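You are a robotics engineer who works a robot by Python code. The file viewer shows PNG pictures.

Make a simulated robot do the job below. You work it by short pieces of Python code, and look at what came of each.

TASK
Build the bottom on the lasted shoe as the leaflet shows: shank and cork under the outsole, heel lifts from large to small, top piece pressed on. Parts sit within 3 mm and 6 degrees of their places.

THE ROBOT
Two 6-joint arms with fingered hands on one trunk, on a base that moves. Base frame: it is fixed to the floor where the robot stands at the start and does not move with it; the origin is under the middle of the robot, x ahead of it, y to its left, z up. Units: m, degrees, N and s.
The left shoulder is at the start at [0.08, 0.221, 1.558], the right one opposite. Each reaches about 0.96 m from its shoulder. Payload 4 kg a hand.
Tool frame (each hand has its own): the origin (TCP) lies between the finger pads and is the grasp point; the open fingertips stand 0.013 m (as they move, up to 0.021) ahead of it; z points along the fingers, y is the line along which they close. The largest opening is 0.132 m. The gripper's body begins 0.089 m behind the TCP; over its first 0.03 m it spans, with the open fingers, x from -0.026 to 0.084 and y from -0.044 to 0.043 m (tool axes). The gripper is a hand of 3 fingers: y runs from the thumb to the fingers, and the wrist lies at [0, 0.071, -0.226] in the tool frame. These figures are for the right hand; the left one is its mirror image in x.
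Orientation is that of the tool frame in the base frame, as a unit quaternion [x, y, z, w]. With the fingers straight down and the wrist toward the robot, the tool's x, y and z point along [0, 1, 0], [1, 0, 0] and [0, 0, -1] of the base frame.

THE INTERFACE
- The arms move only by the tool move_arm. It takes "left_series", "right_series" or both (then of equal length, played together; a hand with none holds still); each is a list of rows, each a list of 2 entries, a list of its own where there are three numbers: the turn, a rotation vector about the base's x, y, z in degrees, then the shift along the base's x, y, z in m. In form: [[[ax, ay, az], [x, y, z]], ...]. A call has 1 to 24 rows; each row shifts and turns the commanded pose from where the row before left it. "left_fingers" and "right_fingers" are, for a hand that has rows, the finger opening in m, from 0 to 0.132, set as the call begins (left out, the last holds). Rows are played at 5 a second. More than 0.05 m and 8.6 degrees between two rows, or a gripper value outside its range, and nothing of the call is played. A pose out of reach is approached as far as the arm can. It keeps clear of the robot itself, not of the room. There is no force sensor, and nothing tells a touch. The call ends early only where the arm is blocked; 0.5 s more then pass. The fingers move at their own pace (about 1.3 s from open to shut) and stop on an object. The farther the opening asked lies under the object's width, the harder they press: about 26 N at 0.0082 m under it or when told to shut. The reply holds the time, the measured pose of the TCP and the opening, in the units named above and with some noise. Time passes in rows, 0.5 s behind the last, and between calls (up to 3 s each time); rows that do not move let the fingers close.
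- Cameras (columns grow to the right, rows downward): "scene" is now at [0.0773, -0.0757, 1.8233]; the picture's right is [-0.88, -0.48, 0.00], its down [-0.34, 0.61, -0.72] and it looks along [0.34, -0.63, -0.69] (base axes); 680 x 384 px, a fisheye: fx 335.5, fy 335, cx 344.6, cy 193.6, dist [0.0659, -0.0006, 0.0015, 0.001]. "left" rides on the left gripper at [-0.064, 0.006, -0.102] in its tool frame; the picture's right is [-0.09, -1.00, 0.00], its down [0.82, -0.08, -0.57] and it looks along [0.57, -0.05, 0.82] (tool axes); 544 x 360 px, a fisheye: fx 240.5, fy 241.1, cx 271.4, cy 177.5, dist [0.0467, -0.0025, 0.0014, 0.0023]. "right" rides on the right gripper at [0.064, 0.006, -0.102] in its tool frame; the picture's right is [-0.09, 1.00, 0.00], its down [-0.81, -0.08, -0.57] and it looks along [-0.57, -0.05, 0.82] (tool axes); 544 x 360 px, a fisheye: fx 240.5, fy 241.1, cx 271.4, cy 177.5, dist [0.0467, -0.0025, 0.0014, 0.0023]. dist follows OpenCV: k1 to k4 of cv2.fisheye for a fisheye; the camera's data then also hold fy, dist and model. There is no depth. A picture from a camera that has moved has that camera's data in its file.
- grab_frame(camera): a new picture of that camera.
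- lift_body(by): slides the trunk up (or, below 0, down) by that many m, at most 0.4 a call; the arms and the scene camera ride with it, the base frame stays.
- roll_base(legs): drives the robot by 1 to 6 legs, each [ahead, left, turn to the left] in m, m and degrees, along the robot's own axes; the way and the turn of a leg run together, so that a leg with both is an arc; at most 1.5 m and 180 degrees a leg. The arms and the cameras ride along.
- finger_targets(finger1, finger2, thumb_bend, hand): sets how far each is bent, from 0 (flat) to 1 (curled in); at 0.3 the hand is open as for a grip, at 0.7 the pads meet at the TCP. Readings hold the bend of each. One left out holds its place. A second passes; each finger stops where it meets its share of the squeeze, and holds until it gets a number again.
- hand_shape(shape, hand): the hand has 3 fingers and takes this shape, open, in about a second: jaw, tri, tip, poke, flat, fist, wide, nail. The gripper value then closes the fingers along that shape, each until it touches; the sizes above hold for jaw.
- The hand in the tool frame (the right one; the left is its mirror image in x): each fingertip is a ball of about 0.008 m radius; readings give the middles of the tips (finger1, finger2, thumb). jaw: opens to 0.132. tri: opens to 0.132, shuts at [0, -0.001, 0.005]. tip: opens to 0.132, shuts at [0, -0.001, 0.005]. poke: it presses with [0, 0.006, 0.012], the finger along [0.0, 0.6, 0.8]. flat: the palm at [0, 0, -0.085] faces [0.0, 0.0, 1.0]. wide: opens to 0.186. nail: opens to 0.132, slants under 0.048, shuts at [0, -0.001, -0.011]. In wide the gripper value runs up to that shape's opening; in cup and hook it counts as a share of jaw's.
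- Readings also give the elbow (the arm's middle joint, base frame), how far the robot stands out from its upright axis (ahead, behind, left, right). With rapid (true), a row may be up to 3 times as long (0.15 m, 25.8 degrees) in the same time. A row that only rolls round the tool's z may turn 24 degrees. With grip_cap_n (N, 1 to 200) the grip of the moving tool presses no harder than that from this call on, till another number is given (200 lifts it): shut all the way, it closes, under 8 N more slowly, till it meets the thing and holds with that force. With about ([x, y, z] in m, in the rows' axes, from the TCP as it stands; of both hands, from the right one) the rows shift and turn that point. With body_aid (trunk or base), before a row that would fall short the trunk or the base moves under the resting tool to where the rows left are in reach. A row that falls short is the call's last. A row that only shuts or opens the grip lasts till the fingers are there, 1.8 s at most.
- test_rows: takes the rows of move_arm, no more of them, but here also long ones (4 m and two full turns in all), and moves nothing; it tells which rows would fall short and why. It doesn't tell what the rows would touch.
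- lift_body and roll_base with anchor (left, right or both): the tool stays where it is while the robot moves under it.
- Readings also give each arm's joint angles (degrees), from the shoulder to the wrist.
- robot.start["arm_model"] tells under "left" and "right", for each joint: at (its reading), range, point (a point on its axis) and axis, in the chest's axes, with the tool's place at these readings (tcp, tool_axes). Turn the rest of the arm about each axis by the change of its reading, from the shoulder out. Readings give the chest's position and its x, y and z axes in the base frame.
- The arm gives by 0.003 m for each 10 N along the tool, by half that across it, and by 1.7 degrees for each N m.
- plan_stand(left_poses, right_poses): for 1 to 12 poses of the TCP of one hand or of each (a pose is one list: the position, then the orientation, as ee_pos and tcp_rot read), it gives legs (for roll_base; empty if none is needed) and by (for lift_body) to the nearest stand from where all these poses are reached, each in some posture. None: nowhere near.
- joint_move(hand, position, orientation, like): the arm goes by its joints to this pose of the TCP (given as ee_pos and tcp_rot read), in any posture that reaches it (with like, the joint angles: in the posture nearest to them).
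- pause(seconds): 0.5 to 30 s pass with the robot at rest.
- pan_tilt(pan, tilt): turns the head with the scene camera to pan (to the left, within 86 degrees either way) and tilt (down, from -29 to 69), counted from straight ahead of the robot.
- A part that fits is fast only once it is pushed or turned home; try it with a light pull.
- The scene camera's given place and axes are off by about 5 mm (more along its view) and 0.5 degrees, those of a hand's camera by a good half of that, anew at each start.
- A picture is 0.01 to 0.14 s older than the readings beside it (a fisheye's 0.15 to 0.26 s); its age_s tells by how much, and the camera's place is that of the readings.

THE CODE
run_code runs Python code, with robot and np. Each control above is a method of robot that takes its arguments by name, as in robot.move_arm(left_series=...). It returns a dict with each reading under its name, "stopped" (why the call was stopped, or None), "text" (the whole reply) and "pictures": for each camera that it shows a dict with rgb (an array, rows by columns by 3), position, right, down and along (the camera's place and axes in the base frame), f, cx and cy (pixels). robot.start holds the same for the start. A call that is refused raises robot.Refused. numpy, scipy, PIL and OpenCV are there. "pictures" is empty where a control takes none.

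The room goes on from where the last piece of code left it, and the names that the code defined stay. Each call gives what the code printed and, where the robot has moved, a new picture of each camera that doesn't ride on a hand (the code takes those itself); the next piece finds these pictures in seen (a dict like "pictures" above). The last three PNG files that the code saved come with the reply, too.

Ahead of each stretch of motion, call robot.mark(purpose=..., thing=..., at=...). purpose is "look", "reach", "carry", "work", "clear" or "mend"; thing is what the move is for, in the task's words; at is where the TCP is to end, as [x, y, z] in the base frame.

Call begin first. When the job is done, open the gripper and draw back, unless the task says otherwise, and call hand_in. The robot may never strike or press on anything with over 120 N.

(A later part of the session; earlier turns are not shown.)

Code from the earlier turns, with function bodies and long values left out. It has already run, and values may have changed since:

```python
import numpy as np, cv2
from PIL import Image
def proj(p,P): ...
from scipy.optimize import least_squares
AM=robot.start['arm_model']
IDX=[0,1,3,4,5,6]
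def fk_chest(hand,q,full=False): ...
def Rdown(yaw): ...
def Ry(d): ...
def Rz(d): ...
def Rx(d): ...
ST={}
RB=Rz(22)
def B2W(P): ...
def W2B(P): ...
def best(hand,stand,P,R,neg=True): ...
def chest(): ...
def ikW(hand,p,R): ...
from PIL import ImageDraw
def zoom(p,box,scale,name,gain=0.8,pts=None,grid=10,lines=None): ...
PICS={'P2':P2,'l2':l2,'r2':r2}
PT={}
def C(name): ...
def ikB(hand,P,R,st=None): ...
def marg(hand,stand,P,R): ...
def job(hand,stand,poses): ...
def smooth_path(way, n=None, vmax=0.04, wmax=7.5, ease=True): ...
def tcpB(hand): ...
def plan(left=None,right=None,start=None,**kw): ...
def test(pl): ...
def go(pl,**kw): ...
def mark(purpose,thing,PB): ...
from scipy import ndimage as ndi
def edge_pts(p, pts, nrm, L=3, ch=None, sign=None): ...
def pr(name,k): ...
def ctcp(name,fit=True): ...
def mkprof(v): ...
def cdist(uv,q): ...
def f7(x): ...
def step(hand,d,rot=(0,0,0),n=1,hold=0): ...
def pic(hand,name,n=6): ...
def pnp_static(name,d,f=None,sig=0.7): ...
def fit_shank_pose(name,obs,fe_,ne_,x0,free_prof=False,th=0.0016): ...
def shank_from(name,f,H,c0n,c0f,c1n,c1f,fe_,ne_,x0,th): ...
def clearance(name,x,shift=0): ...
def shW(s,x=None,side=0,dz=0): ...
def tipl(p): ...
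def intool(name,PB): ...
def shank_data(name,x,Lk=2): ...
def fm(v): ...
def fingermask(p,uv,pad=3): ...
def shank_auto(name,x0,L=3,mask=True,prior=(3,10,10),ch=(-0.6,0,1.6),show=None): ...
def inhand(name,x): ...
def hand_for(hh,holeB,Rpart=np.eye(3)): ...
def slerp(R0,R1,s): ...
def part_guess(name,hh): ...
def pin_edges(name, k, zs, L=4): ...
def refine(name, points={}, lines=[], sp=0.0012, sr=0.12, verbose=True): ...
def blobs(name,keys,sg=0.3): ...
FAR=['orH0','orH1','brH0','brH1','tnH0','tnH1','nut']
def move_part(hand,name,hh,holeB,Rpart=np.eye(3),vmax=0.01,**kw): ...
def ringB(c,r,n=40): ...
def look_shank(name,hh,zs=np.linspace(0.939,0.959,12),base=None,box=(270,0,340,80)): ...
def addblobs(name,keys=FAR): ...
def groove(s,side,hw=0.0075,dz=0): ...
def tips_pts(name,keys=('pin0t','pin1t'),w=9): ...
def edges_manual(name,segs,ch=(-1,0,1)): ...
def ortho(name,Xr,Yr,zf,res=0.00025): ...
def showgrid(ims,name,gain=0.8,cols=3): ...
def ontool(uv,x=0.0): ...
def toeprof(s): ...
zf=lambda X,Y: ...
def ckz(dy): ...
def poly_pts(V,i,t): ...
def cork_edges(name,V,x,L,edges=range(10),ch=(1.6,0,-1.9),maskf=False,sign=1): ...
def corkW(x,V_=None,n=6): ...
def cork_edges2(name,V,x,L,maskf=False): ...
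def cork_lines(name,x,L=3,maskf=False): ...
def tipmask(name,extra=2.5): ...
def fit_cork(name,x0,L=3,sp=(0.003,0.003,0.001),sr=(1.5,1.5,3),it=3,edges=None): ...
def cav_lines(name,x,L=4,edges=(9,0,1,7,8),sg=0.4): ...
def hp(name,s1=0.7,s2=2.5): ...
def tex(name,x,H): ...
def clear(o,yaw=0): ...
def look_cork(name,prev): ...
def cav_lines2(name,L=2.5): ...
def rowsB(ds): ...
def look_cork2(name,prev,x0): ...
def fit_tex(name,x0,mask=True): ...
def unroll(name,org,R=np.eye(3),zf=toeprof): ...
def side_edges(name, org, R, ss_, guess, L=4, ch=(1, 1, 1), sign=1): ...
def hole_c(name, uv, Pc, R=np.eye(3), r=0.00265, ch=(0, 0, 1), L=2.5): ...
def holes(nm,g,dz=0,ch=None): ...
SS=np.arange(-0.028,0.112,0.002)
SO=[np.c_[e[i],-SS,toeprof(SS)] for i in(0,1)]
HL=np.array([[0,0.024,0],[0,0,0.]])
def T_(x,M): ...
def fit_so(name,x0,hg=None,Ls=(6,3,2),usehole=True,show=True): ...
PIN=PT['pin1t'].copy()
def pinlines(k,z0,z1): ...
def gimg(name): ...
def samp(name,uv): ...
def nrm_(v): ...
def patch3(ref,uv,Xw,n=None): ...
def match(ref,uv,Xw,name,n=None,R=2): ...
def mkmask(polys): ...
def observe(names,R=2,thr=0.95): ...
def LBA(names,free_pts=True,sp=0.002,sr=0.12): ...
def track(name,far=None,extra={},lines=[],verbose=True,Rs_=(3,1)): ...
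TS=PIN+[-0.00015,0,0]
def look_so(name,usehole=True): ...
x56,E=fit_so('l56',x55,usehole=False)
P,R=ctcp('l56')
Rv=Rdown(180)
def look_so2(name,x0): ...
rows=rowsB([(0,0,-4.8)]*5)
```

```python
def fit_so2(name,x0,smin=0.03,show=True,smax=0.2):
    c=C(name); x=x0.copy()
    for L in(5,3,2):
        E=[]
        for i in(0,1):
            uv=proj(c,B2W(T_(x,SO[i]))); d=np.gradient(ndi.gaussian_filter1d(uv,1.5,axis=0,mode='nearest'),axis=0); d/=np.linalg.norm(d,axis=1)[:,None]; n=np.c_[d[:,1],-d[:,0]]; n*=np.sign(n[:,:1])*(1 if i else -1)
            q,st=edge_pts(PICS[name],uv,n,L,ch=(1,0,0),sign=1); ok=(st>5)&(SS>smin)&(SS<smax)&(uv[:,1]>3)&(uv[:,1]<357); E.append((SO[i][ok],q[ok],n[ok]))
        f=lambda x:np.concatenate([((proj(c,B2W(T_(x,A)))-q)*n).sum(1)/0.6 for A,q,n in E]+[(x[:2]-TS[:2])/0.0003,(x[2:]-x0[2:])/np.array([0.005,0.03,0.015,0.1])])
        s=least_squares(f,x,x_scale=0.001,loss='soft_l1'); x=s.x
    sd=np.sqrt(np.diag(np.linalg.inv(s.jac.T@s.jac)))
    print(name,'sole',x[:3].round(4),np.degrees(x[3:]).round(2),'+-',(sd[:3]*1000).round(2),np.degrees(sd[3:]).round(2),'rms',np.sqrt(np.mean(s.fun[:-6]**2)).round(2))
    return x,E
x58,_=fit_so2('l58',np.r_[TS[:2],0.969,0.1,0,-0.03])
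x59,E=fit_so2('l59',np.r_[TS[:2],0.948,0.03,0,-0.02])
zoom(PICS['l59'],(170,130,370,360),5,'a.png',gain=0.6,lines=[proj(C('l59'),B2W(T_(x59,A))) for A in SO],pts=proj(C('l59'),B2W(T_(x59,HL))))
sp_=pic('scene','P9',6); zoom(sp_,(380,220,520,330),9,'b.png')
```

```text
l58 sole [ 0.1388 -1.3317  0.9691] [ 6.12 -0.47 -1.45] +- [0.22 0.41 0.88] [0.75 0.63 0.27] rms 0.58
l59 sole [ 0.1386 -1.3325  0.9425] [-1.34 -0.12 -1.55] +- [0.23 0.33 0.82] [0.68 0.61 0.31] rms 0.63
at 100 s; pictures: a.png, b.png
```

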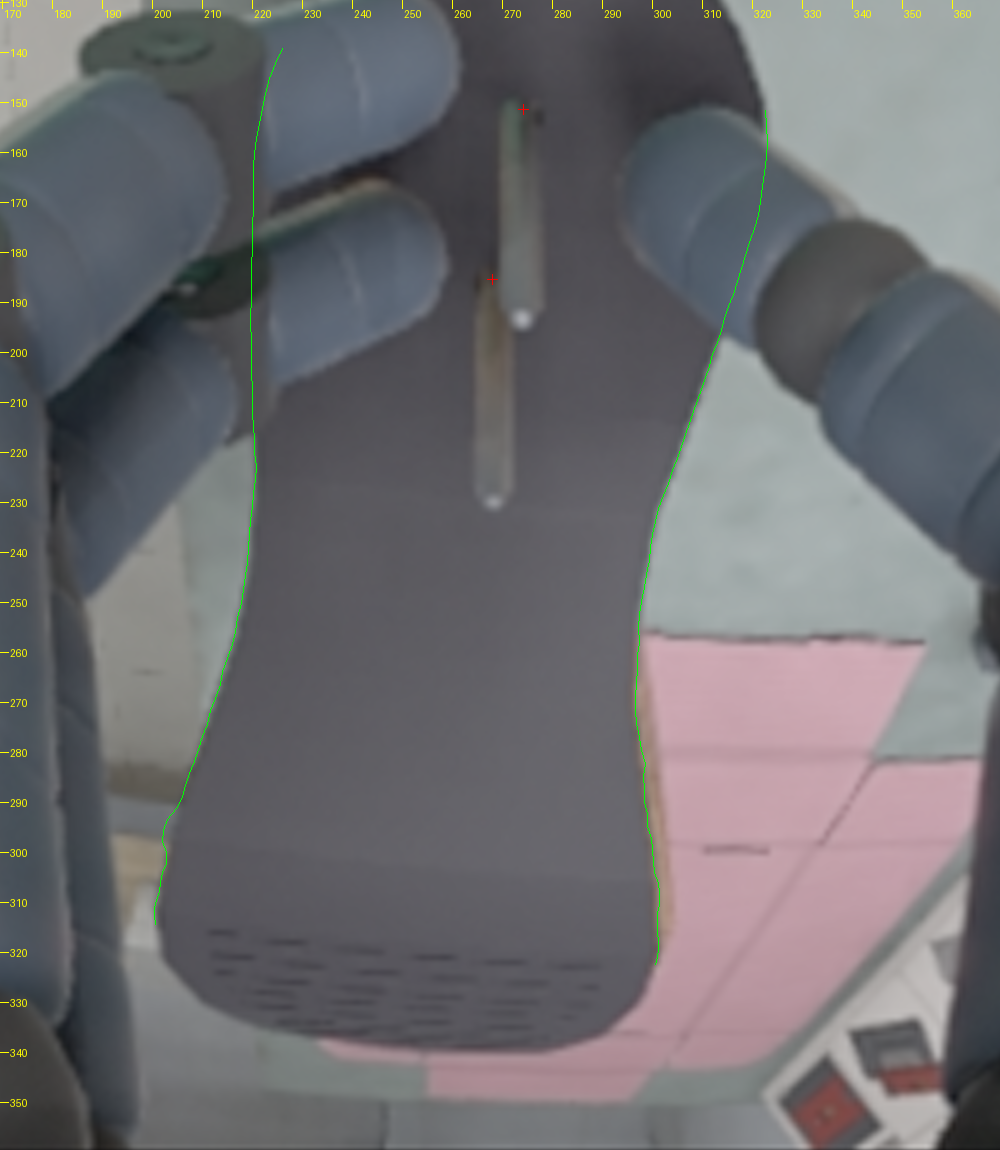

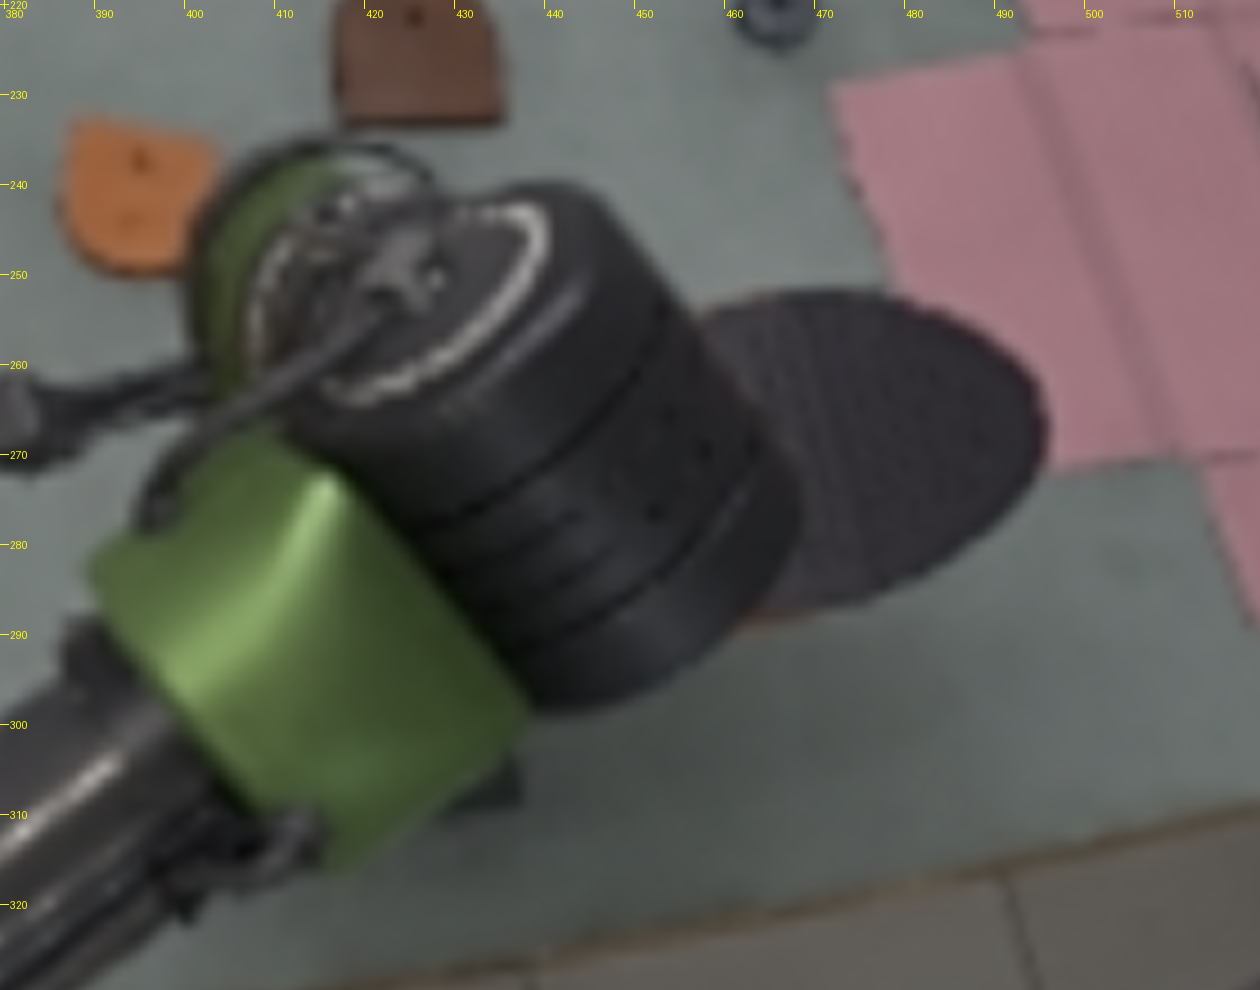

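```python
mark('work','outsole',(0.146,-1.453,0.987))
P,R=ctcp('l59')
r=go(plan(left=[((0.140,-1.325,0.992),Rv),((0.139,-1.40,1.018),Rv),((0.138,-1.447,1.008),Rv),((0.138,-1.453,0.988),Rv)],start={'left':(P,R)},vmax=0.028),left_fingers=0.104)
p=pic('left','l60',8); refine('l60',blobs('l60',FAR),sp=0.002); print(ctcp('l60')[0])
zoom(p,(0,0,544,360),2.5,'a.png',gain=0.7,grid=20,lines=tipl(p))
```

```text
left rows 7 max [0.836 0.033] min margin 19.9 end q [ -70.   39.    0.   64.  -37.  -87. -114.]
stopped: None | t 101.5 | base [0.2074, -1.106, 22.7] | chest [0.2115, -1.1116, 1.4409]
  left [0.671, -1.2966, 0.9875] [0.829, -0.559, -0.003, 0.001] w 0.1048 q [-70.2, 38.5, 0.0, 65.3, -36.9, -88.1, -114.3]
  right [0.6463, -1.6796, 1.1002] [-0.003, 1.0, -0.002, 0.002] w 0.1321 q [72.3, 20.1, 0.0, 117.1, -25.2, -102.8, -153.2]
  B left [ 0.1364 -1.4535  0.9875] [[-0.012, 0.0596, 0.0048], [0.0115, 0.0603, 0.007], [-0.0001, -0.0608, 0.0042]]
l60 shift B mm [1.02 1.11 0.14] +- [0.69 0.73 0.93] rot [0.01 0.03 0.08]
    {'orH0': [0.0, -0.0], 'orH1': [-0.0, -0.1], 'brH0': [-0.0, -0.0], 'brH1': [-0.0, 0.1], 'tnH0': [-0.0, -0.1], 'tnH1': [-0.1, -0.1], 'nut': [1.4, 1.7]} []
[ 0.1379 -1.452   0.9876]
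at 101 s; pictures: scene, a.png
```

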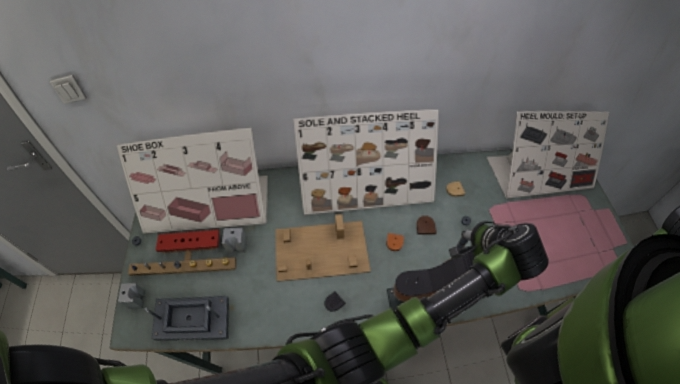

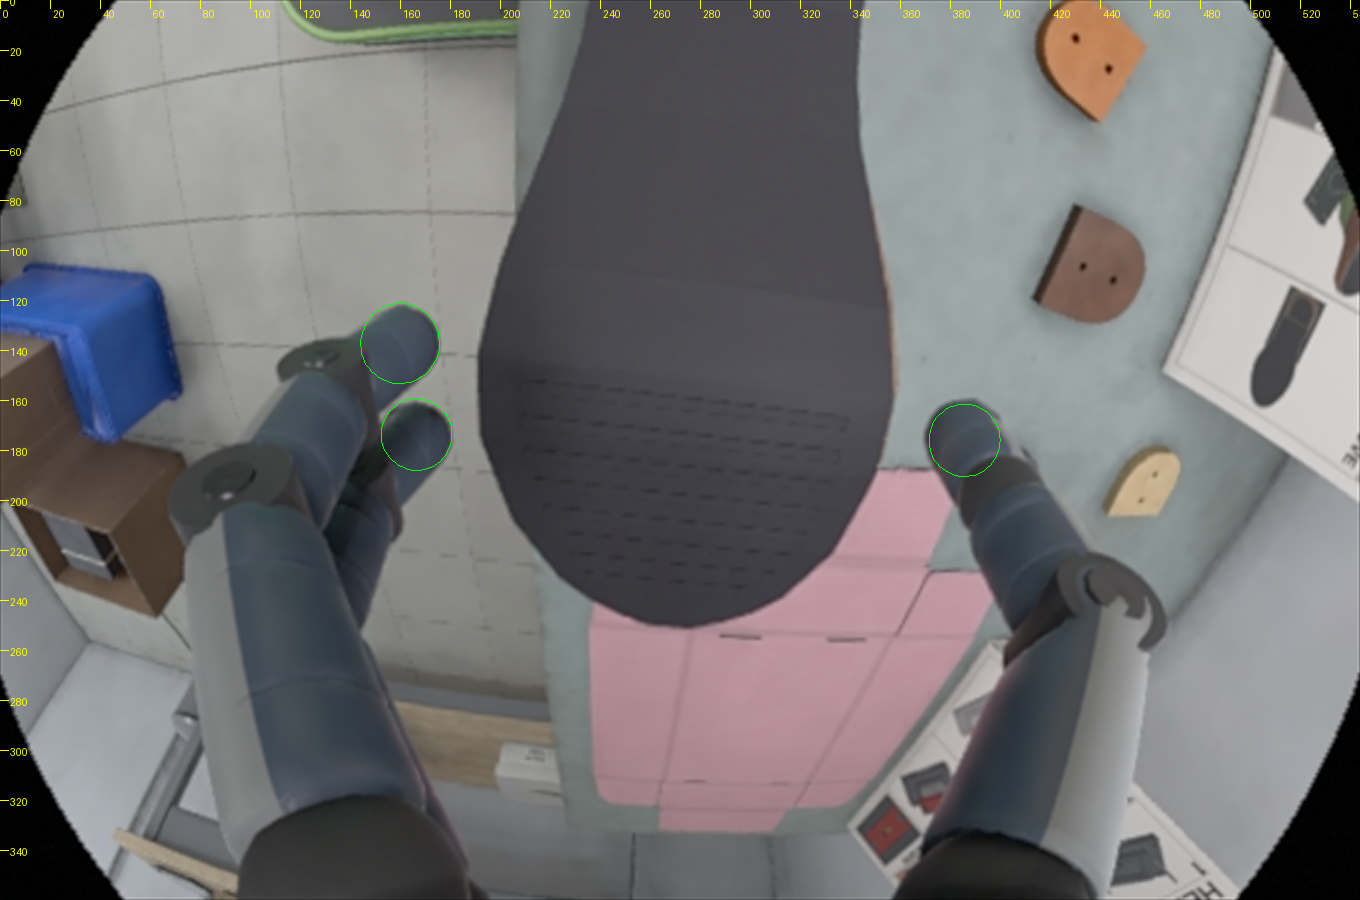

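```python
track('l60',far=FAR[:-1]); print(ctcp('l60')[0])
S2=np.arange(0.05,0.176,0.01); hwL=np.interp(S2,[0.05,0.06,0.08,0.1,0.125,0.15,0.175],[0.028,0.0295,0.034,0.039,0.041,0.036,0.023]); hwR=np.interp(S2,[0.05,0.06,0.08,0.1,0.125,0.15,0.175],[0.028,0.0295,0.035,0.041,0.0435,0.042,0.034])
zs_=lambda s:toeprof(s)*0.97
def edges_at(name,z0,gl,gr,L=5,ch=None,sign=None):
    out=[]
    for side,xg in enumerate((gl,gr)):
        A=np.c_[xg,-S2,zs_(S2)]+[PIN[0],PIN[1],z0]; uv=proj(C(name),B2W(A)); d=proj(C(name),B2W(A+[0.001,0,0]))-uv; k=np.linalg.norm(d,axis=1); n=d/k[:,None]*(1 if side else -1)
        q,st=edge_pts(PICS[name],uv,n,L,ch=ch,sign=sign); out.append(xg+((q-uv)*d).sum(1)/k**2*0.001)
    return np.array(out)*1000
sh=edges_at('l40',0.938,-hwL,hwR,ch=(-1,0,1),sign=1); sh2=edges_at('l42',0.938,-hwL,hwR,ch=(-1,0,1),sign=1)
so=edges_at('l60',0.943,-hwL-0.003,hwR-0.001,L=7,ch=(1,0,0),sign=1)
for i,s_ in enumerate(S2): print(round(s_*1000),'shoe',sh[:,i].round(1),sh2[:,i].round(1),'mid',sh[:,i].mean().round(1),sh2[:,i].mean().round(1),'| sole',so[:,i].round(1),'mid',so[:,i].mean().round(1))
P,R=ctcp('l60'); print([(P+R@np.array(t)-PIN*[1,1,0]).round(4) for t in ST['left_fingertips']])
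```

```text
l60 44 pts shift [1.07 0.44 0.12] +- [0.28 0.35 0.26] rot [0.13 0.04 0.14] rms 0.8
[ 0.138  -1.4525  0.9875]
50 shoe [-27.9  27.5] [-27.   27.5] mid -0.2 0.3 | sole [-30.6  27.1] mid -1.8
60 shoe [-28.2  28.8] [-28.3  28.8] mid 0.3 0.2 | sole [-32.1  28. ] mid -2.1
70 shoe [-30.1  31.1] [-30.1  31.2] mid 0.5 0.6 | sole [-34.6  29.5] mid -2.5
80 shoe [-32.4  33.9] [-32.4  34.1] mid 0.8 0.8 | sole [-37.3  32.2] mid -2.5
90 shoe [-35.1  37.5] [-35.2  37.5] mid 1.2 1.1 | sole [-40.3  35.1] mid -2.6
100 shoe [-37.3  40.2] [-37.4  40.4] mid 1.4 1.5 | sole [-42.8  37.8] mid -2.5
110 shoe [-39.1  42.6] [-39.2  42.8] mid 1.8 1.8 | sole [-45.   40.1] mid -2.5
120 shoe [-38.4  43.4] [-39.3  43.6] mid 2.5 2.1 | sole [-45.3  40.9] mid -2.2
130 shoe [-37.5  40.8] [-40.   44.2] mid 1.6 2.1 | sole [-45.3  41.6] mid -1.9
140 shoe [-36.3  40.2] [-40.4  44.1] mid 1.9 1.9 | sole [-43.5  40.5] mid -1.5
150 shoe [-33.4  42.1] [-35.3  39.5] mid 4.4 2.1 | sole [-41.4  39.6] mid -0.9
160 shoe [-30.7  39.9] [-32.6  35.6] mid 4.6 1.5 | sole [-37.6  38. ] mid 0.2
170 shoe [-25.7  36.4] [-28.   38.9] mid 5.3 5.4 | sole [-32.7  34.2] mid 0.7
[array([-0.0606, -0.1078,  0.9831]), array([-0.0613, -0.1313,  0.9807]), array([ 0.0598, -0.1194,  0.983 ])]
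at 101 s; pictures: none, as the robot has not moved
```

```python
r=go({'left_series':rowsB([(4.5,0,0),(3.5,0,0),(2,0,0),(1.5,0,0)])})
def cmp_so(name):
    p=pic('left',name,8); track(name,far=FAR[:-1]); print(ctcp(name)[0])
    so=edges_at(name,0.943,-hwL-0.001,hwR+0.001,L=6,ch=(1,0,0),sign=1); shm=np.interp(S2,[0.05,0.08,0.11,0.13,0.15,0.17],[0.1,0.8,1.8,2.3,3.6,5.3])
    print([(round(s_*1000),round(float(m_),1)) for s_,m_ in zip(S2,so.mean(0)-shm)]); print((so[1]-so[0]).round(1))
    zoom(p,(130,0,420,280),4,'a.png',gain=0.7,grid=20,lines=tipl(p))
cmp_so('l61')
```

```text
stopped: None | t 102.8 | base [0.2074, -1.106, 22.7] | chest [0.2118, -1.1112, 1.4399]
  left [0.682, -1.2912, 0.9882] [0.829, -0.559, -0.002, 0.001] w 0.1048 q [-69.1, 39.1, 0.0, 64.3, -36.6, -87.1, -114.9]
  right [0.6465, -1.68, 1.1] [-0.003, 1.0, -0.002, 0.002] w 0.1321 q [72.3, 20.2, 0.0, 117.0, -25.2, -102.8, -153.2]
  B left [ 0.1486 -1.4527  0.9882] [[-0.012, 0.0596, 0.0048], [0.0126, 0.0596, 0.0042], [-0.0001, -0.0608, 0.0042]]
l61 43 pts shift [ 0.62  0.07 -1.44] +- [0.26 0.31 0.23] rot [ 0.09 -0.02  0.06] rms 0.72
[ 0.1495 -1.4523  0.987 ]
[(50, 0.0), (60, -0.3), (70, -0.4), (80, -0.4), (90, -0.5), (100, -0.5), (110, -0.5), (120, -0.6), (130, -1.0), (140, -0.6), (150, -0.7), (160, -0.9), (170, -1.1)]
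[57.8 60.1 64.4 70.1 76.1 80.9 85.1 86.  87.5 83.5 80.4 74.4 66.1]
at 103 s; pictures: scene, a.png
```

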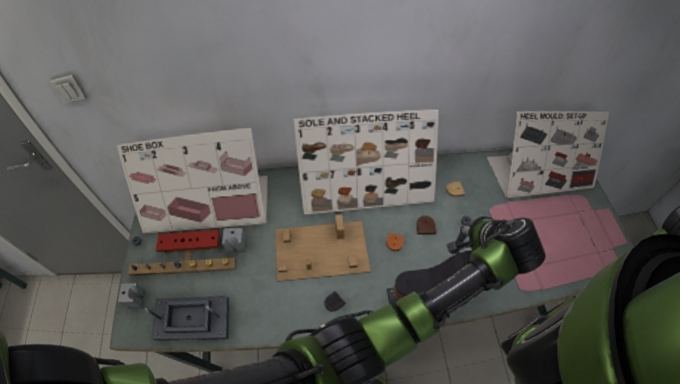

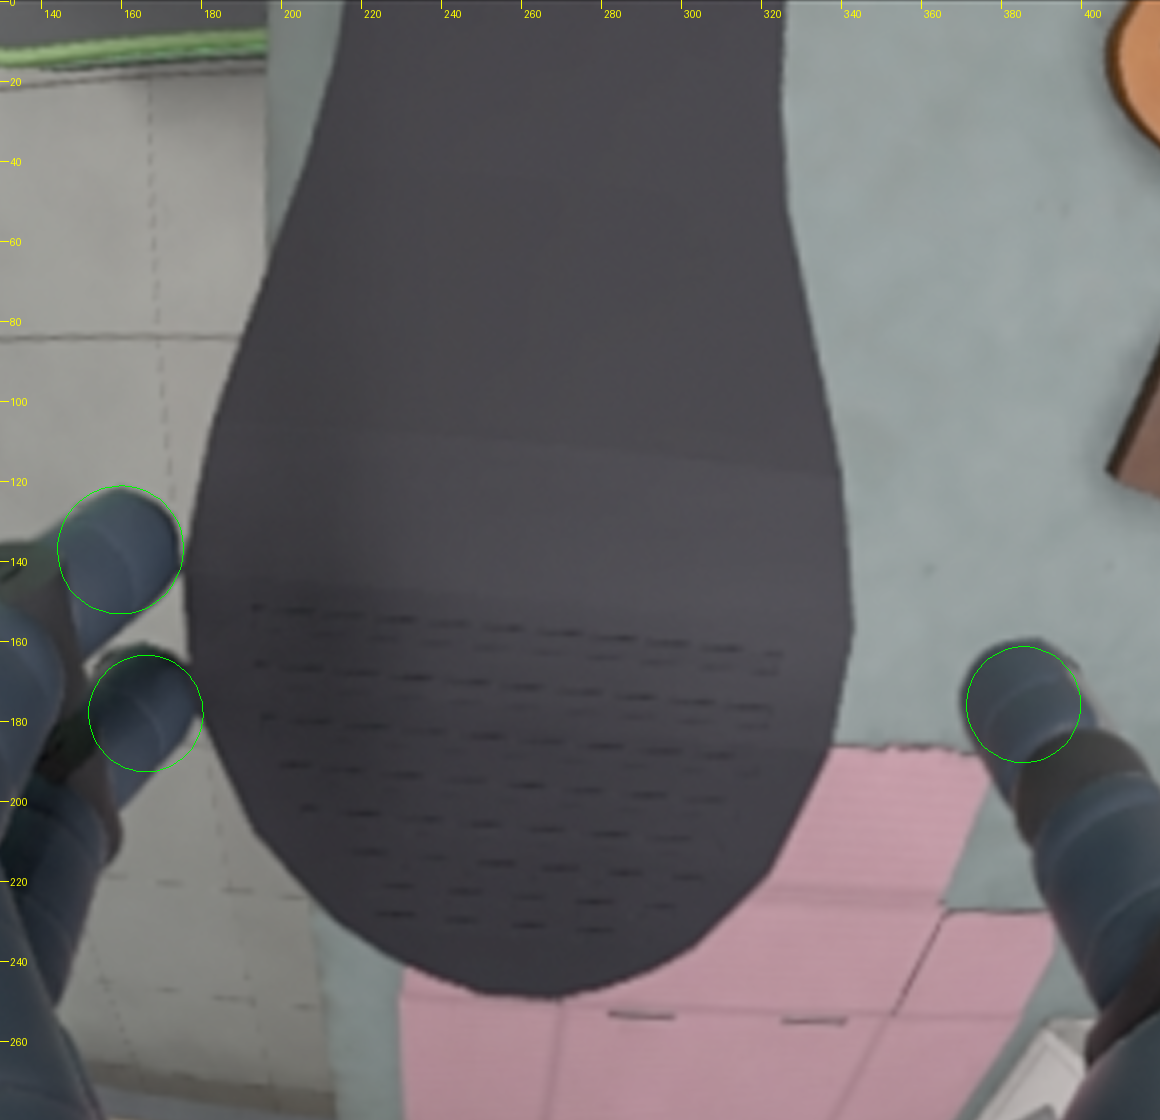

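```python
def frame2(H0,H1):
    d=(H0-H1); d[2]=0; d/=np.linalg.norm(d); return np.c_[np.cross(d,[0,0,1]),d,[0,0,1]]
def unroll2(name,org,R,res=0.0002,ext=(-0.04,0.04,-0.035,0.06),gain=0.7,dz=0):
    xs_=np.arange(ext[0],ext[1],res); ys_=np.arange(ext[3],ext[2],-res); X,Y=np.meshgrid(xs_,ys_); P=np.c_[X.ravel(),Y.ravel(),X.ravel()*0+dz]@R.T+org
    uv=proj(C(name),B2W(P)).reshape(len(ys_),len(xs_),2).astype(np.float32)
    a=cv2.remap(np.asarray(PICS[name]['rgb'],np.float32),uv[...,0],uv[...,1],cv2.INTER_CUBIC)
    im=Image.fromarray((255*np.clip(a/255,0,1)**gain).astype(np.uint8)); d=ImageDraw.Draw(im)
    for y_ in np.arange(-0.03,ext[3],0.01): v=(ext[3]-y_)/res; d.line([(0,v),(8,v)],fill='yellow'); d.text((10,v-5),str(round(y_*1000)),fill='yellow')
    for x_ in np.arange(-0.03,0.031,0.01): u=(x_-ext[0])/res; d.line([(u,0),(u,8)],fill='yellow'); d.text((u,10),str(round(x_*1000)),fill='yellow')
    d.text((150,25),name,fill='red'); return im
def grid(ims,cols,fn):
    w,h=ims[0].size; o=Image.new('RGB',(w*cols,h*((len(ims)+cols-1)//cols))); [o.paste(i,((k%cols)*w,(k//cols)*h)) for k,i in enumerate(ims)]; o.save(fn)
LF={k:(PT[k+'H1'].copy(),frame2(PT[k+'H0'].copy(),PT[k+'H1'].copy())) for k in('br','tn','or')}
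for k in LF: print(k,PT[k+'H0'],PT[k+'H1'],np.linalg.norm(PT[k+'H0']-PT[k+'H1']))
grid([unroll2(nm,*LF[k]) for nm in('l59','l61') for k in('br','tn','or')],3,'a.png')
A_,B_=PT['tpA'].copy(),PT['tpB'].copy(); ex=(A_-B_); ex[2]=0; ex/=np.linalg.norm(ex); Rt=np.c_[ex,np.cross([0,0,1],ex),[0,0,1]]; print(np.linalg.norm(A_-B_),np.degrees(np.arctan2(ex[1],ex[0])))
grid([unroll2(nm,(A_+B_)/2,Rt,ext=(-0.04,0.04,-0.02,0.075)) for nm in('l29','l30','l43')],3,'b.png')
```

```text
br [ 0.3744 -1.4467  0.8083] [ 0.3505 -1.4438  0.8083] 0.023994754067659267
tn [ 0.4885 -1.5726  0.8076] [ 0.4901 -1.5965  0.8076] 0.02400956900105322
or [ 0.3082 -1.3333  0.8087] [ 0.3308 -1.3414  0.8087] 0.024007361373822804
0.04494570883225874 32.45353520465412
at 103 s; pictures: a.png, b.png
```

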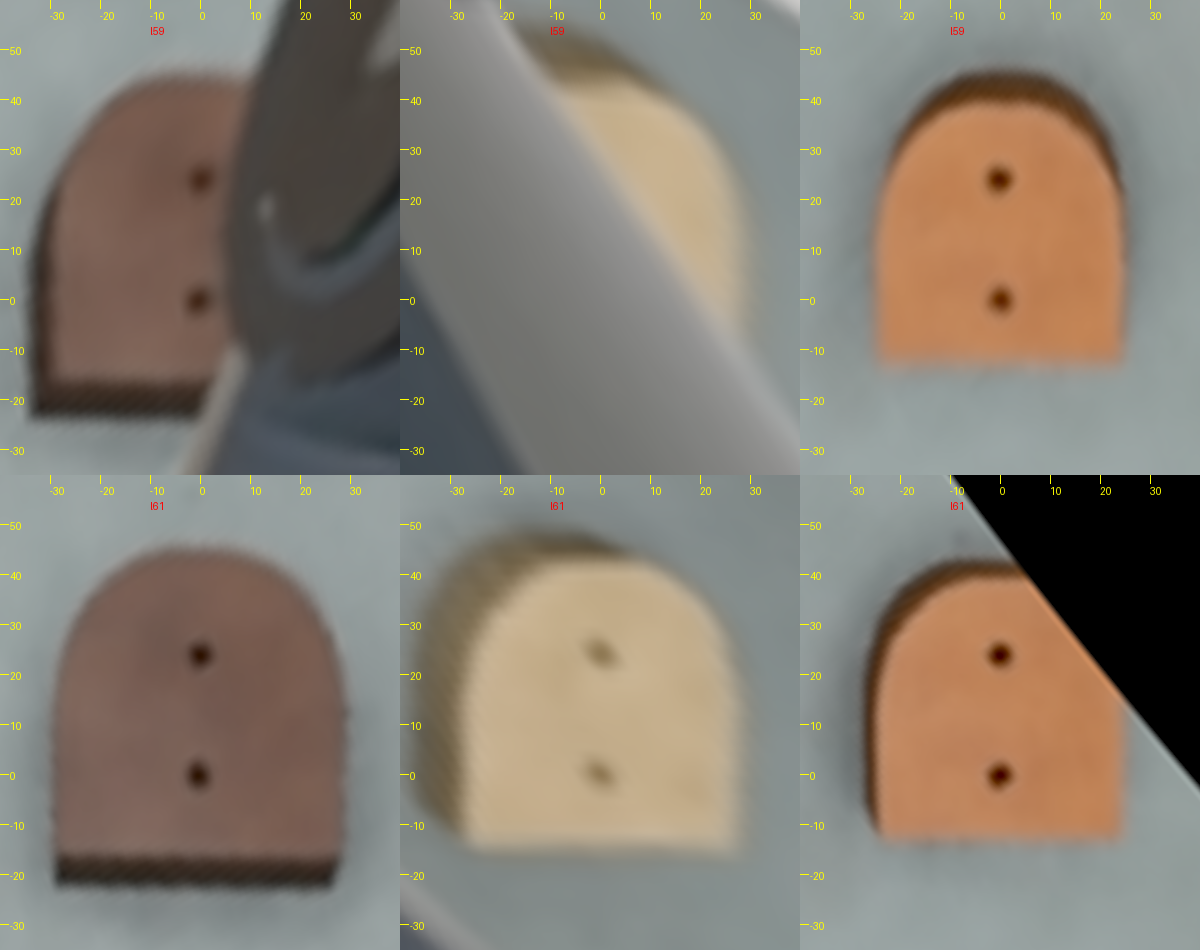

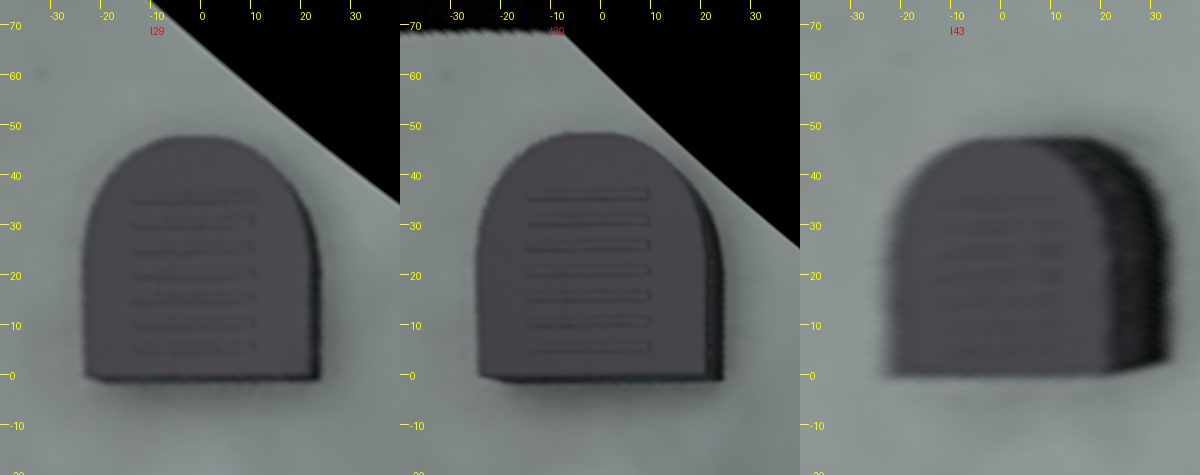

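```python
def outl(hw,yb,ye,n=24):
    t=np.linspace(0,np.pi,n); return np.vstack([[hw-0.0005,yb,0],np.c_[hw*np.cos(t),ye-hw+hw*np.sin(t),0*t],[-hw+0.0005,yb,0],[hw-0.0005,yb,0]])
OUT={'br':outl(0.0295,-0.016,0.0455),'tn':outl(0.0273,-0.0145,0.043),'or':outl(0.025,-0.0125,0.040),'tp':outl(0.0228,-0.0105,0.0375)}
def lw(k,dz=0): return OUT[k]@LF[k][1].T+LF[k][0]+[0,0,dz]
p=PICS['l30']
a=zoom(p,(270,255,360,345),8,None,lines=[proj(C('l30'),B2W(lw(k,dz))) for k in('br','or') for dz in(0,-0.010)])
b=zoom(p,(270,255,360,345),8,None)
grid([a,b],2,'a.png')
LF['tp']=((A_+B_)/2+Rt@np.array([0,0.0105,0]),Rt)
p=PICS['l44']
a=zoom(p,(15,130,85,190),10,None,lines=[proj(C('l44'),B2W(lw('tp',dz))) for dz in(0,-0.007)])
b=zoom(p,(15,130,85,190),10,None); grid([a,b],2,'b.png')
```

```text
at 103 s; pictures: a.png, b.png
```

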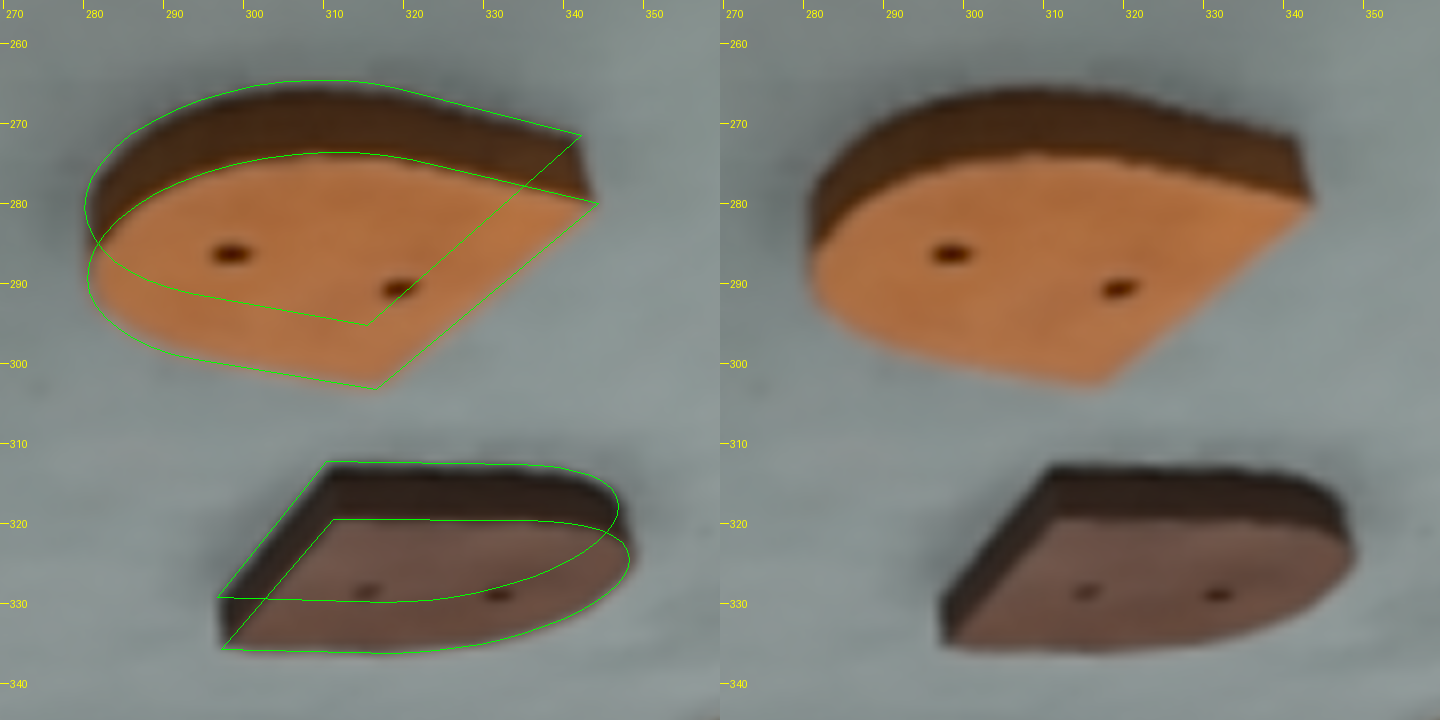

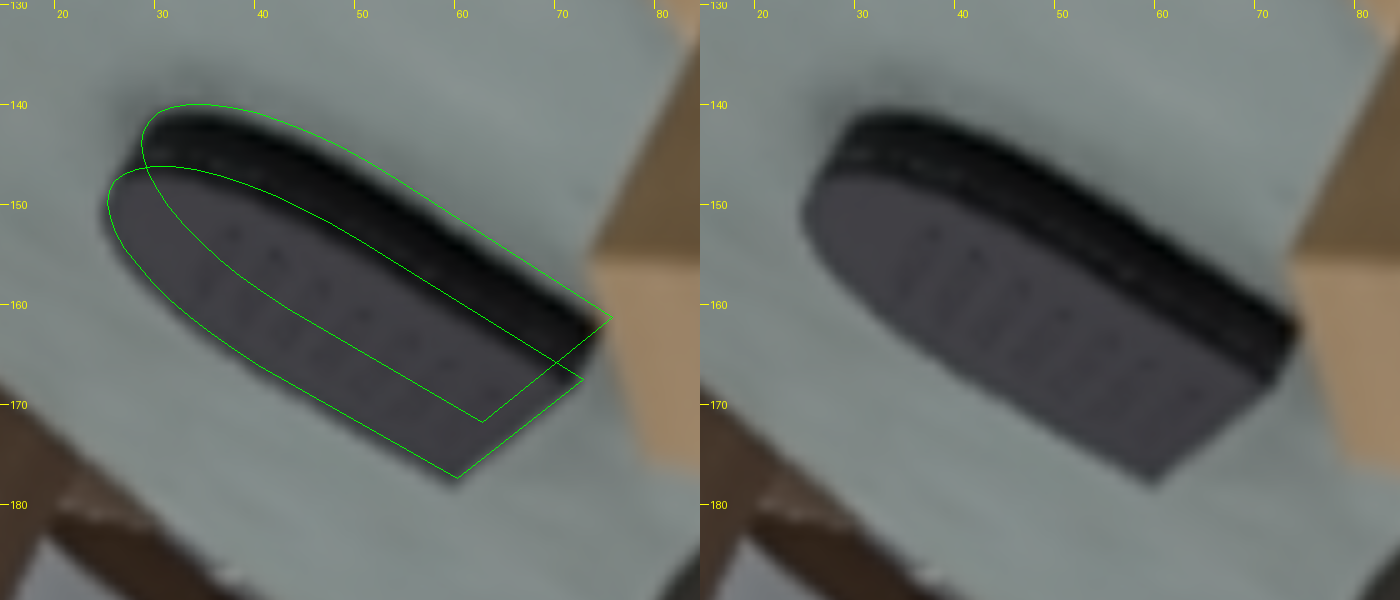

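```python
print({k:ST[k] for k in ST if 'stand' in k or 'out' in k or 'elbow' in k})
print(np.array(AM['left']['range']),np.array(AM['right']['range']))
```

```text
{'left_elbow': [0.3829, -1.0658, 1.1739], 'right_elbow': [0.4768, -1.4081, 1.1026], "left joints allow a turn about the tool's z of": [50.0, -60.0], 'stands out': [0.445, 0.29, 0.315, 0.779]}
[[-107.  107.]
 [ -66.  124.]
 [   0.    0.]
 [   2.  147.]
 [-164.  164.]
 [-115.  115.]
 [-172.  172.]] [[-107.  107.]
 [ -66.  124.]
 [   0.    0.]
 [   2.  147.]
 [-164.  164.]
 [-115.  115.]
 [-172.  172.]]
at 103 s; pictures: none, as the robot has not moved
```

```python
def head(k): R=LF[k][1]; return np.degrees(np.arctan2(-R[1,1],-R[0,1]))%360   # heading toward the breast
print({k:round(head(k),1) for k in LF})
ZP={'br':0.956,'tn':0.966,'or':0.976,'tp':0.986}
def poses(k,off):
    c=LF[k][0]+LF[k][1]@np.array([0,0.006,0]); c[2]=0.812; y0=head(k)+off; y1=270+off; pl_=np.array([PIN[0],PIN[1]+0.006,ZP[k]])
    out=[(c,Rdown(y0)),(c+[0,0,0.08],Rdown(y0)),(pl_*[1,1,0]+[0,0,1.02],Rdown(y1)),(pl_,Rdown(y1))]
    mid=(out[1][0]+out[2][0])/2; mid[2]=1.0; dy=(y1-y0+180)%360-180
    return out[:2]+[(mid,Rdown(y0+dy/2))]+out[2:]
for zc in(1.44,):
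  for k in('br','tn','or','tp'):
    for hand in('left','right'):
      for off,nm in((-90,'cross'),(0,'len fingers@breast'),(180,'len thumb@breast'),(90,'cross rev')):
        row=[job(hand,(-0.219,Y,0.6,zc),poses(k,off)) for Y in(-1.103,-1.2,-1.3,-1.35,-1.4,-1.45,-1.5,-1.6)]
        if max(row)>5: print(zc,k,hand,nm,[int(round(v)) for v in row])
```

```text
{'br': np.float64(173.1), 'tn': np.float64(273.6), 'or': np.float64(340.2), 'tp': np.float64(302.5)}
1.44 or left cross [-50, -50, 9, 11, 8, 5, 2, -20]
1.44 tp left cross [11, 13, 15, 11, 8, 5, 1, -2]
1.44 tp left len thumb@breast [14, 21, 14, 10, 5, 0, -6, -17]
1.44 tp right cross [-20, 4, 12, 17, 16, 15, 2, -50]
1.44 tp right len fingers@breast [-12, -1, 9, 13, 17, 12, -50, -50]
at 103 s; pictures: none, as the robot has not moved
```

```python
def show(hand,stand,ps):
    for P_,R_ in ps:
        m,q=marg(hand,stand,P_,R_); print('   ',np.round(P_,3),round(np.degrees(np.arctan2(R_[1,1],R_[0,1]))%360),round(m,1),None if q is None else q[IDX].round(0))
for k,hand,off,Y in(('br','right',-90,-1.103),('br','right',-90,-1.45),('tn','right',-90,-1.45),('br','left',0,-1.3),('br','right',180,-1.3),('tn','right',180,-1.3),('tn','left',0,-1.5),('or','left',0,-1.3),('or','right',180,-1.3)):
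    print(k,hand,off,Y); show(hand,(-0.219,Y,0.6,1.44),poses(k,off))
```

```text
br right -90 -1.103
    [ 0.356 -1.445  0.812] 83 28.3 [  7.  21.  63. -40. -87. -86.]
    [ 0.356 -1.445  0.892] 83 17.7 [  7.  20.  78. -41. -97. -95.]
    [ 0.248 -1.386  1.   ] 132 21.7 [   2.   -0.  124.  -28.  -93. -143.]
    [ 0.139 -1.327  1.02 ] 180 -6.9 [  2. -19. 145.   1. -86. 179.]
    [ 0.139 -1.327  0.956] 180 -6.7 [  2. -24. 137.   1. -73. 179.]
br right -90 -1.45
    [ 0.356 -1.445  0.812] 83 5.6 [-30.  41.  31. -31. -97. -50.]
    [ 0.356 -1.445  0.892] 83 2.0 [ -30.   34.   56.  -34. -113.  -60.]
    [ 0.248 -1.386  1.   ] 132 2.4 [ -44.   19.   98.  -44. -113. -107.]
    [ 0.139 -1.327  1.02 ] 180 15.4 [ -58.   10.  116.  -34. -100. -135.]
    [ 0.139 -1.327  0.956] 180 24.2 [ -58.    6.  109.  -33.  -91. -129.]
tn right -90 -1.45
    [ 0.49  -1.591  0.812] 184 -1.7 [  -7.   34.   43.   -4.  -37. -174.]
    [ 0.49  -1.591  0.892] 184 -3.1 [  -7.   30.   63.   -3.  -53. -175.]
    [ 0.314 -1.459  1.   ] 182 14.8 [ -28.   13.  107.  -17.  -83. -157.]
    [ 0.139 -1.327  1.02 ] 180 15.4 [ -58.   10.  116.  -34. -100. -135.]
    [ 0.139 -1.327  0.966] 180 22.8 [ -58.    6.  110.  -33.  -92. -130.]
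br left 0 -1.3
    [ 0.356 -1.445  0.812] 173 19.9 [ -40.   33.   45.  -29.  -46. -133.]
    [ 0.356 -1.445  0.892] 173 30.4 [ -40.   29.   64.  -24.  -60. -142.]
    [ 0.248 -1.386  1.   ] 222 6.3 [ -47.   21.   96.  -43. -109. -110.]
    [ 0.139 -1.327  1.02 ] 270 -30.7 [ -49.   13.  111.  -50. -146.  -79.]
    [ 0.139 -1.327  0.956] 270 -23.4 [ -49.   10.  104.  -40. -138.  -67.]
br right 180 -1.3
    [ 0.356 -1.445  0.812] 353 0.5 [  -6.   36.   40.   10. -115.   14.]
    [ 0.356 -1.445  0.892] 353 -16.0 [  -6.   32.   61.   12. -131.   18.]
    [ 0.248 -1.386  1.   ] 42 -38.5 [ -22.   19.   99.  -29. -154.  -41.]
    [ 0.139 -1.327  1.02 ] 90 -28.8 [ -42.    7.  119.  -53. -144.  -86.]
    [ 0.139 -1.327  0.956] 90 -21.5 [ -42.    3.  112.  -43. -137.  -74.]
tn right 180 -1.3
    [ 0.49  -1.591  0.812] 94 -50 None
    [ 0.49  -1.591  0.892] 94 10.8 [  1.  45.  36. -41. -81. -87.]
    [ 0.314 -1.459  1.   ] 92 -5.1 [ -15.   18.  100.  -46. -120.  -99.]
    [ 0.139 -1.327  1.02 ] 90 -28.8 [ -42.    7.  119.  -53. -144.  -86.]
    [ 0.139 -1.327  0.966] 90 -22.7 [ -42.    4.  113.  -44. -138.  -75.]
tn left 0 -1.5
    [ 0.49  -1.591  0.812] 274 -50 None
    [ 0.49  -1.591  0.892] 274 -50 None
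    [ 0.314 -1.459  1.   ] 272 -12.4 [ -29.   26.   88.  -45. -127.  -83.]
    [ 0.139 -1.327  1.02 ] 270 -16.9 [ -23.   -3.  131.  -53. -132. -103.]
    [ 0.139 -1.327  0.966] 270 -10.4 [ -23.   -7.  125.  -47. -125.  -93.]
or left 0 -1.3
    [ 0.325 -1.339  0.812] 340 -50 None
    [ 0.325 -1.339  0.892] 340 -10.7 [ -29.   40.   46.    6. -126.   10.]
    [ 0.232 -1.333  1.   ] 305 -35.8 [ -37.   25.   89.  -24. -151.  -36.]
    [ 0.139 -1.327  1.02 ] 270 -30.7 [ -49.   13.  111.  -50. -146.  -79.]
    [ 0.139 -1.327  0.976] 270 -25.8 [ -49.   11.  106.  -43. -141.  -70.]
or right 180 -1.3
    [ 0.325 -1.339  0.812] 160 46.8 [ -26.   11.   78.  -32.  -63. -125.]
    [ 0.325 -1.339  0.892] 160 39.5 [ -26.   11.   92.  -29.  -75. -132.]
    [ 0.232 -1.333  1.   ] 125 0.8 [ -36.   10.  112.  -45. -114. -111.]
    [ 0.139 -1.327  1.02 ] 90 -28.8 [ -42.    7.  119.  -53. -144.  -86.]
    [ 0.139 -1.327  0.976] 90 -23.9 [ -42.    4.  114.  -46. -139.  -77.]
at 103 s; pictures: none, as the robot has not moved
```

```python
for P_,yw in(((0.14,-0.68,1.10),260),((0.20,-0.68,1.10),255),((0.22,-0.70,1.08),250),((0.10,-0.55,1.08),275)):
    print(P_,yw,ikB('left',np.array(P_),Rdown(yw)))
GB=LF['br'][0]+LF['br'][1]@np.array([0,0.009,0]); GB[2]=0.8125; Rb=Rdown(head('br')-90); print(GB)
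Pl,Rl=tcpB('left'); Pl=Pl+[-0.004,0,0.035]
wl=[((0.17,-1.33,1.07),Rdown(188)),((0.21,-1.0,1.09),Rdown(222)),((0.22,-0.70,1.08),Rdown(250))]
wr=[((0.17,-1.64,1.08),Rdown(74)),((0.32,-1.48,1.00),Rb),(GB+[0,0,0.06],Rb)]
pl=plan(left=wl,right=wr,start={'left':(Pl,Rl)},vmax=0.045); test(pl)
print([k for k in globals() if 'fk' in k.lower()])
```

```text
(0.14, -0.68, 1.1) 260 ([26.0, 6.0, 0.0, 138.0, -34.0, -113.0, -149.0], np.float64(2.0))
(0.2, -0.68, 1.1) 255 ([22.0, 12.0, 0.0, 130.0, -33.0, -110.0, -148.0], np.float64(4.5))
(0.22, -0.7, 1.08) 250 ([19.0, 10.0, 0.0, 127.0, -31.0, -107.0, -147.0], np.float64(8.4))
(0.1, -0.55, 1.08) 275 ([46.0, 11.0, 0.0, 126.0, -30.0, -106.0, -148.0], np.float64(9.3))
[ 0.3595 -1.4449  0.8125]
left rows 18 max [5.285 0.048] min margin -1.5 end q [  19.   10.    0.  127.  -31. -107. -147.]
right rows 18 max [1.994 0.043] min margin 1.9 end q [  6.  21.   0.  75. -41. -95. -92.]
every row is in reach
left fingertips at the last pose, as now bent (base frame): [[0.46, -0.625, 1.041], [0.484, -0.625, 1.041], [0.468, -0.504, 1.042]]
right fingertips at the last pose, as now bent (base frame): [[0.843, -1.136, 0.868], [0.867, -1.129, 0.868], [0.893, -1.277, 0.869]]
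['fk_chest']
at 103 s; pictures: scene
```

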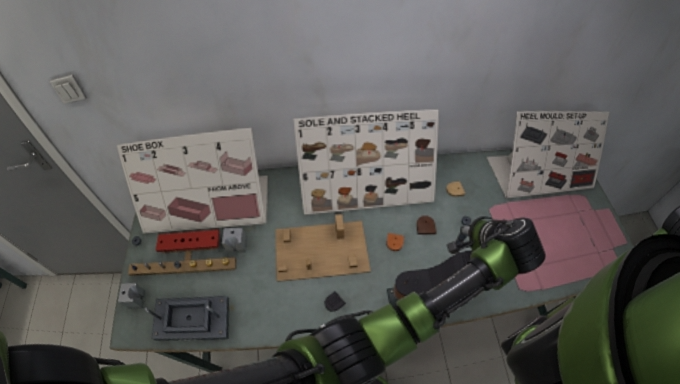

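```python
print({k:np.round(v,3).tolist() for k,v in AM['right'].items() if k in('point','at','tcp')})
def along(hand,way,start,n):
    ps=smooth_path([start]+[(np.array(p,float),R) for p,R in way],n=n)
    for P_,R_ in ps[::2]: print('  ',P_.round(3),ikB(hand,P_,R_))
    return ps
wl=[((0.18,-1.33,1.05),Ry(-4)@Rdown(186)),((0.23,-1.0,1.06),Ry(-12)@Rdown(216)),((0.24,-0.70,1.06),Ry(-10)@Rdown(248))]
wr=[((0.17,-1.65,1.07),Ry(-12)@Rdown(76)),((0.32,-1.49,0.985),Ry(-9)@Rb),(GB+[0,0,0.06],Rb)]
psl=along('left',wl,(Pl,Rl),18); psr=along('right',wr,tcpB('right'),18)
```

```text
{'at': [0.0, 38.78, 0.0, 37.27, 0.0, -115.92, 0.0], 'point': [[0.074, -0.22, 0.104], [0.074, -0.22, 0.001], [0.145, -0.22, -0.087], [0.34, -0.22, -0.267], [0.437, -0.22, -0.33], [0.663, -0.22, -0.385], [0.618, -0.22, -0.439]], 'tcp': [0.594, -0.22, -0.611]}
   [ 0.145 -1.453  1.023] ([-69.0, 40.0, 0.0, 68.0, -37.0, -91.0, -118.0], np.float64(24.3))
   [ 0.16  -1.404  1.037] ([-67.0, 34.0, 0.0, 80.0, -38.0, -95.0, -122.0], np.float64(20.3))
   [ 0.183 -1.315  1.051] ([-61.0, 25.0, 0.0, 98.0, -41.0, -99.0, -127.0], np.float64(16.0))
   [ 0.201 -1.223  1.055] ([-55.0, 16.0, 0.0, 112.0, -43.0, -101.0, -130.0], np.float64(14.5))
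   [ 0.217 -1.129  1.058] ([-46.0, 8.0, 0.0, 123.0, -44.0, -100.0, -130.0], np.float64(14.8))
   [ 0.228 -1.035  1.06 ] ([-35.0, 2.0, 0.0, 130.0, -43.0, -99.0, -131.0], np.float64(16.4))
   [ 0.233 -0.941  1.06 ] ([-21.0, -2.0, 0.0, 135.0, -39.0, -96.0, -133.0], np.float64(11.9))
   [ 0.237 -0.847  1.06 ] ([-4.0, -3.0, 0.0, 136.0, -33.0, -95.0, -136.0], np.float64(11.2))
   [ 0.24  -0.752  1.06 ] ([12.0, 1.0, 0.0, 132.0, -27.0, -94.0, -139.0], np.float64(14.8))
   [ 0.24 -0.7   1.06] ([20.0, 5.0, 0.0, 128.0, -25.0, -95.0, -140.0], np.float64(18.6))
   [-0.03 -1.8   1.1 ] ([72.0, 20.0, 0.0, 116.0, -25.0, -102.0, -153.0], np.float64(12.6))
   [ 0.006 -1.777  1.099] ([68.0, 19.0, 0.0, 119.0, -25.0, -104.0, -149.0], np.float64(11.0))
   [ 0.069 -1.732  1.092] ([60.0, 15.0, 0.0, 123.0, -24.0, -105.0, -141.0], np.float64(10.0))
   [ 0.128 -1.687  1.08 ] ([50.0, 12.0, 0.0, 124.0, -26.0, -105.0, -134.0], np.float64(10.4))
   [ 0.183 -1.638  1.067] ([40.0, 11.0, 0.0, 123.0, -30.0, -104.0, -127.0], np.float64(10.6))
   [ 0.237 -1.583  1.046] ([29.0, 11.0, 0.0, 119.0, -34.0, -104.0, -120.0], np.float64(11.0))
   [ 0.287 -1.528  1.017] ([19.0, 12.0, 0.0, 112.0, -37.0, -103.0, -112.0], np.float64(12.0))
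   [ 0.324 -1.486  0.979] ([12.0, 14.0, 0.0, 103.0, -39.0, -101.0, -104.0], np.float64(13.8))
   [ 0.35  -1.457  0.916] ([7.0, 17.0, 0.0, 87.0, -40.0, -98.0, -97.0], np.float64(17.0))
   [ 0.359 -1.445  0.872] ([6.0, 21.0, 0.0, 75.0, -41.0, -95.0, -92.0], np.float64(19.8))
at 103 s; pictures: none, as the robot has not moved
```

```python
def links(hand,P_,R_,stand=None):
    if stand is None:
        q=ikW(hand,B2W(P_),RB@R_); c,Rc=chest(); _,_,pts=fk_chest(hand,q,True); return W2B(pts@Rc.T+c)
    q=best(hand,stand,P_,R_); _,_,pts=fk_chest(hand,q,True); return pts@Rz(stand[2]).T+np.array([stand[0],stand[1],stand[3]])
def segpts(L,P_): return np.vstack([np.linspace(a,b,12) for a,b in zip(np.vstack([L[1:],P_])[:-1],np.vstack([L[1:],P_])[1:])])
SHOE=np.array([[x_,y_,0.985] for x_ in(0.10,0.14,0.185) for y_ in np.linspace(-1.29,-1.53,9)])
from scipy.spatial.distance import cdist as cd
for (a,Ra),(b,Rb_) in list(zip(psl,psr))[::3]+[(psl[-1],(GB,Rb))]:
    A=segpts(links('left',a,Ra),a); B=segpts(links('right',b,Rb_),b); print('arms',cd(A,B).min().round(3),'right-shoe',cd(B,SHOE).min().round(3))
print(links('right',GB,Rb).round(3))
```

```text
arms 0.162 right-shoe 0.222
arms 0.192 right-shoe 0.205
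arms 0.249 right-shoe 0.18
arms 0.327 right-shoe 0.112
arms 0.411 right-shoe 0.107
arms 0.442 right-shoe 0.108
arms 0.442 right-shoe 0.091
arms 0.442 right-shoe 0.071
[[-0.143 -1.329  1.543]
 [-0.143 -1.328  1.44 ]
 [-0.101 -1.332  1.335]
 [ 0.032 -1.344  1.107]
 [ 0.137 -1.354  1.059]
 [ 0.368 -1.375  1.038]
 [ 0.363 -1.42   0.985]]
at 103 s; pictures: none, as the robot has not moved
```

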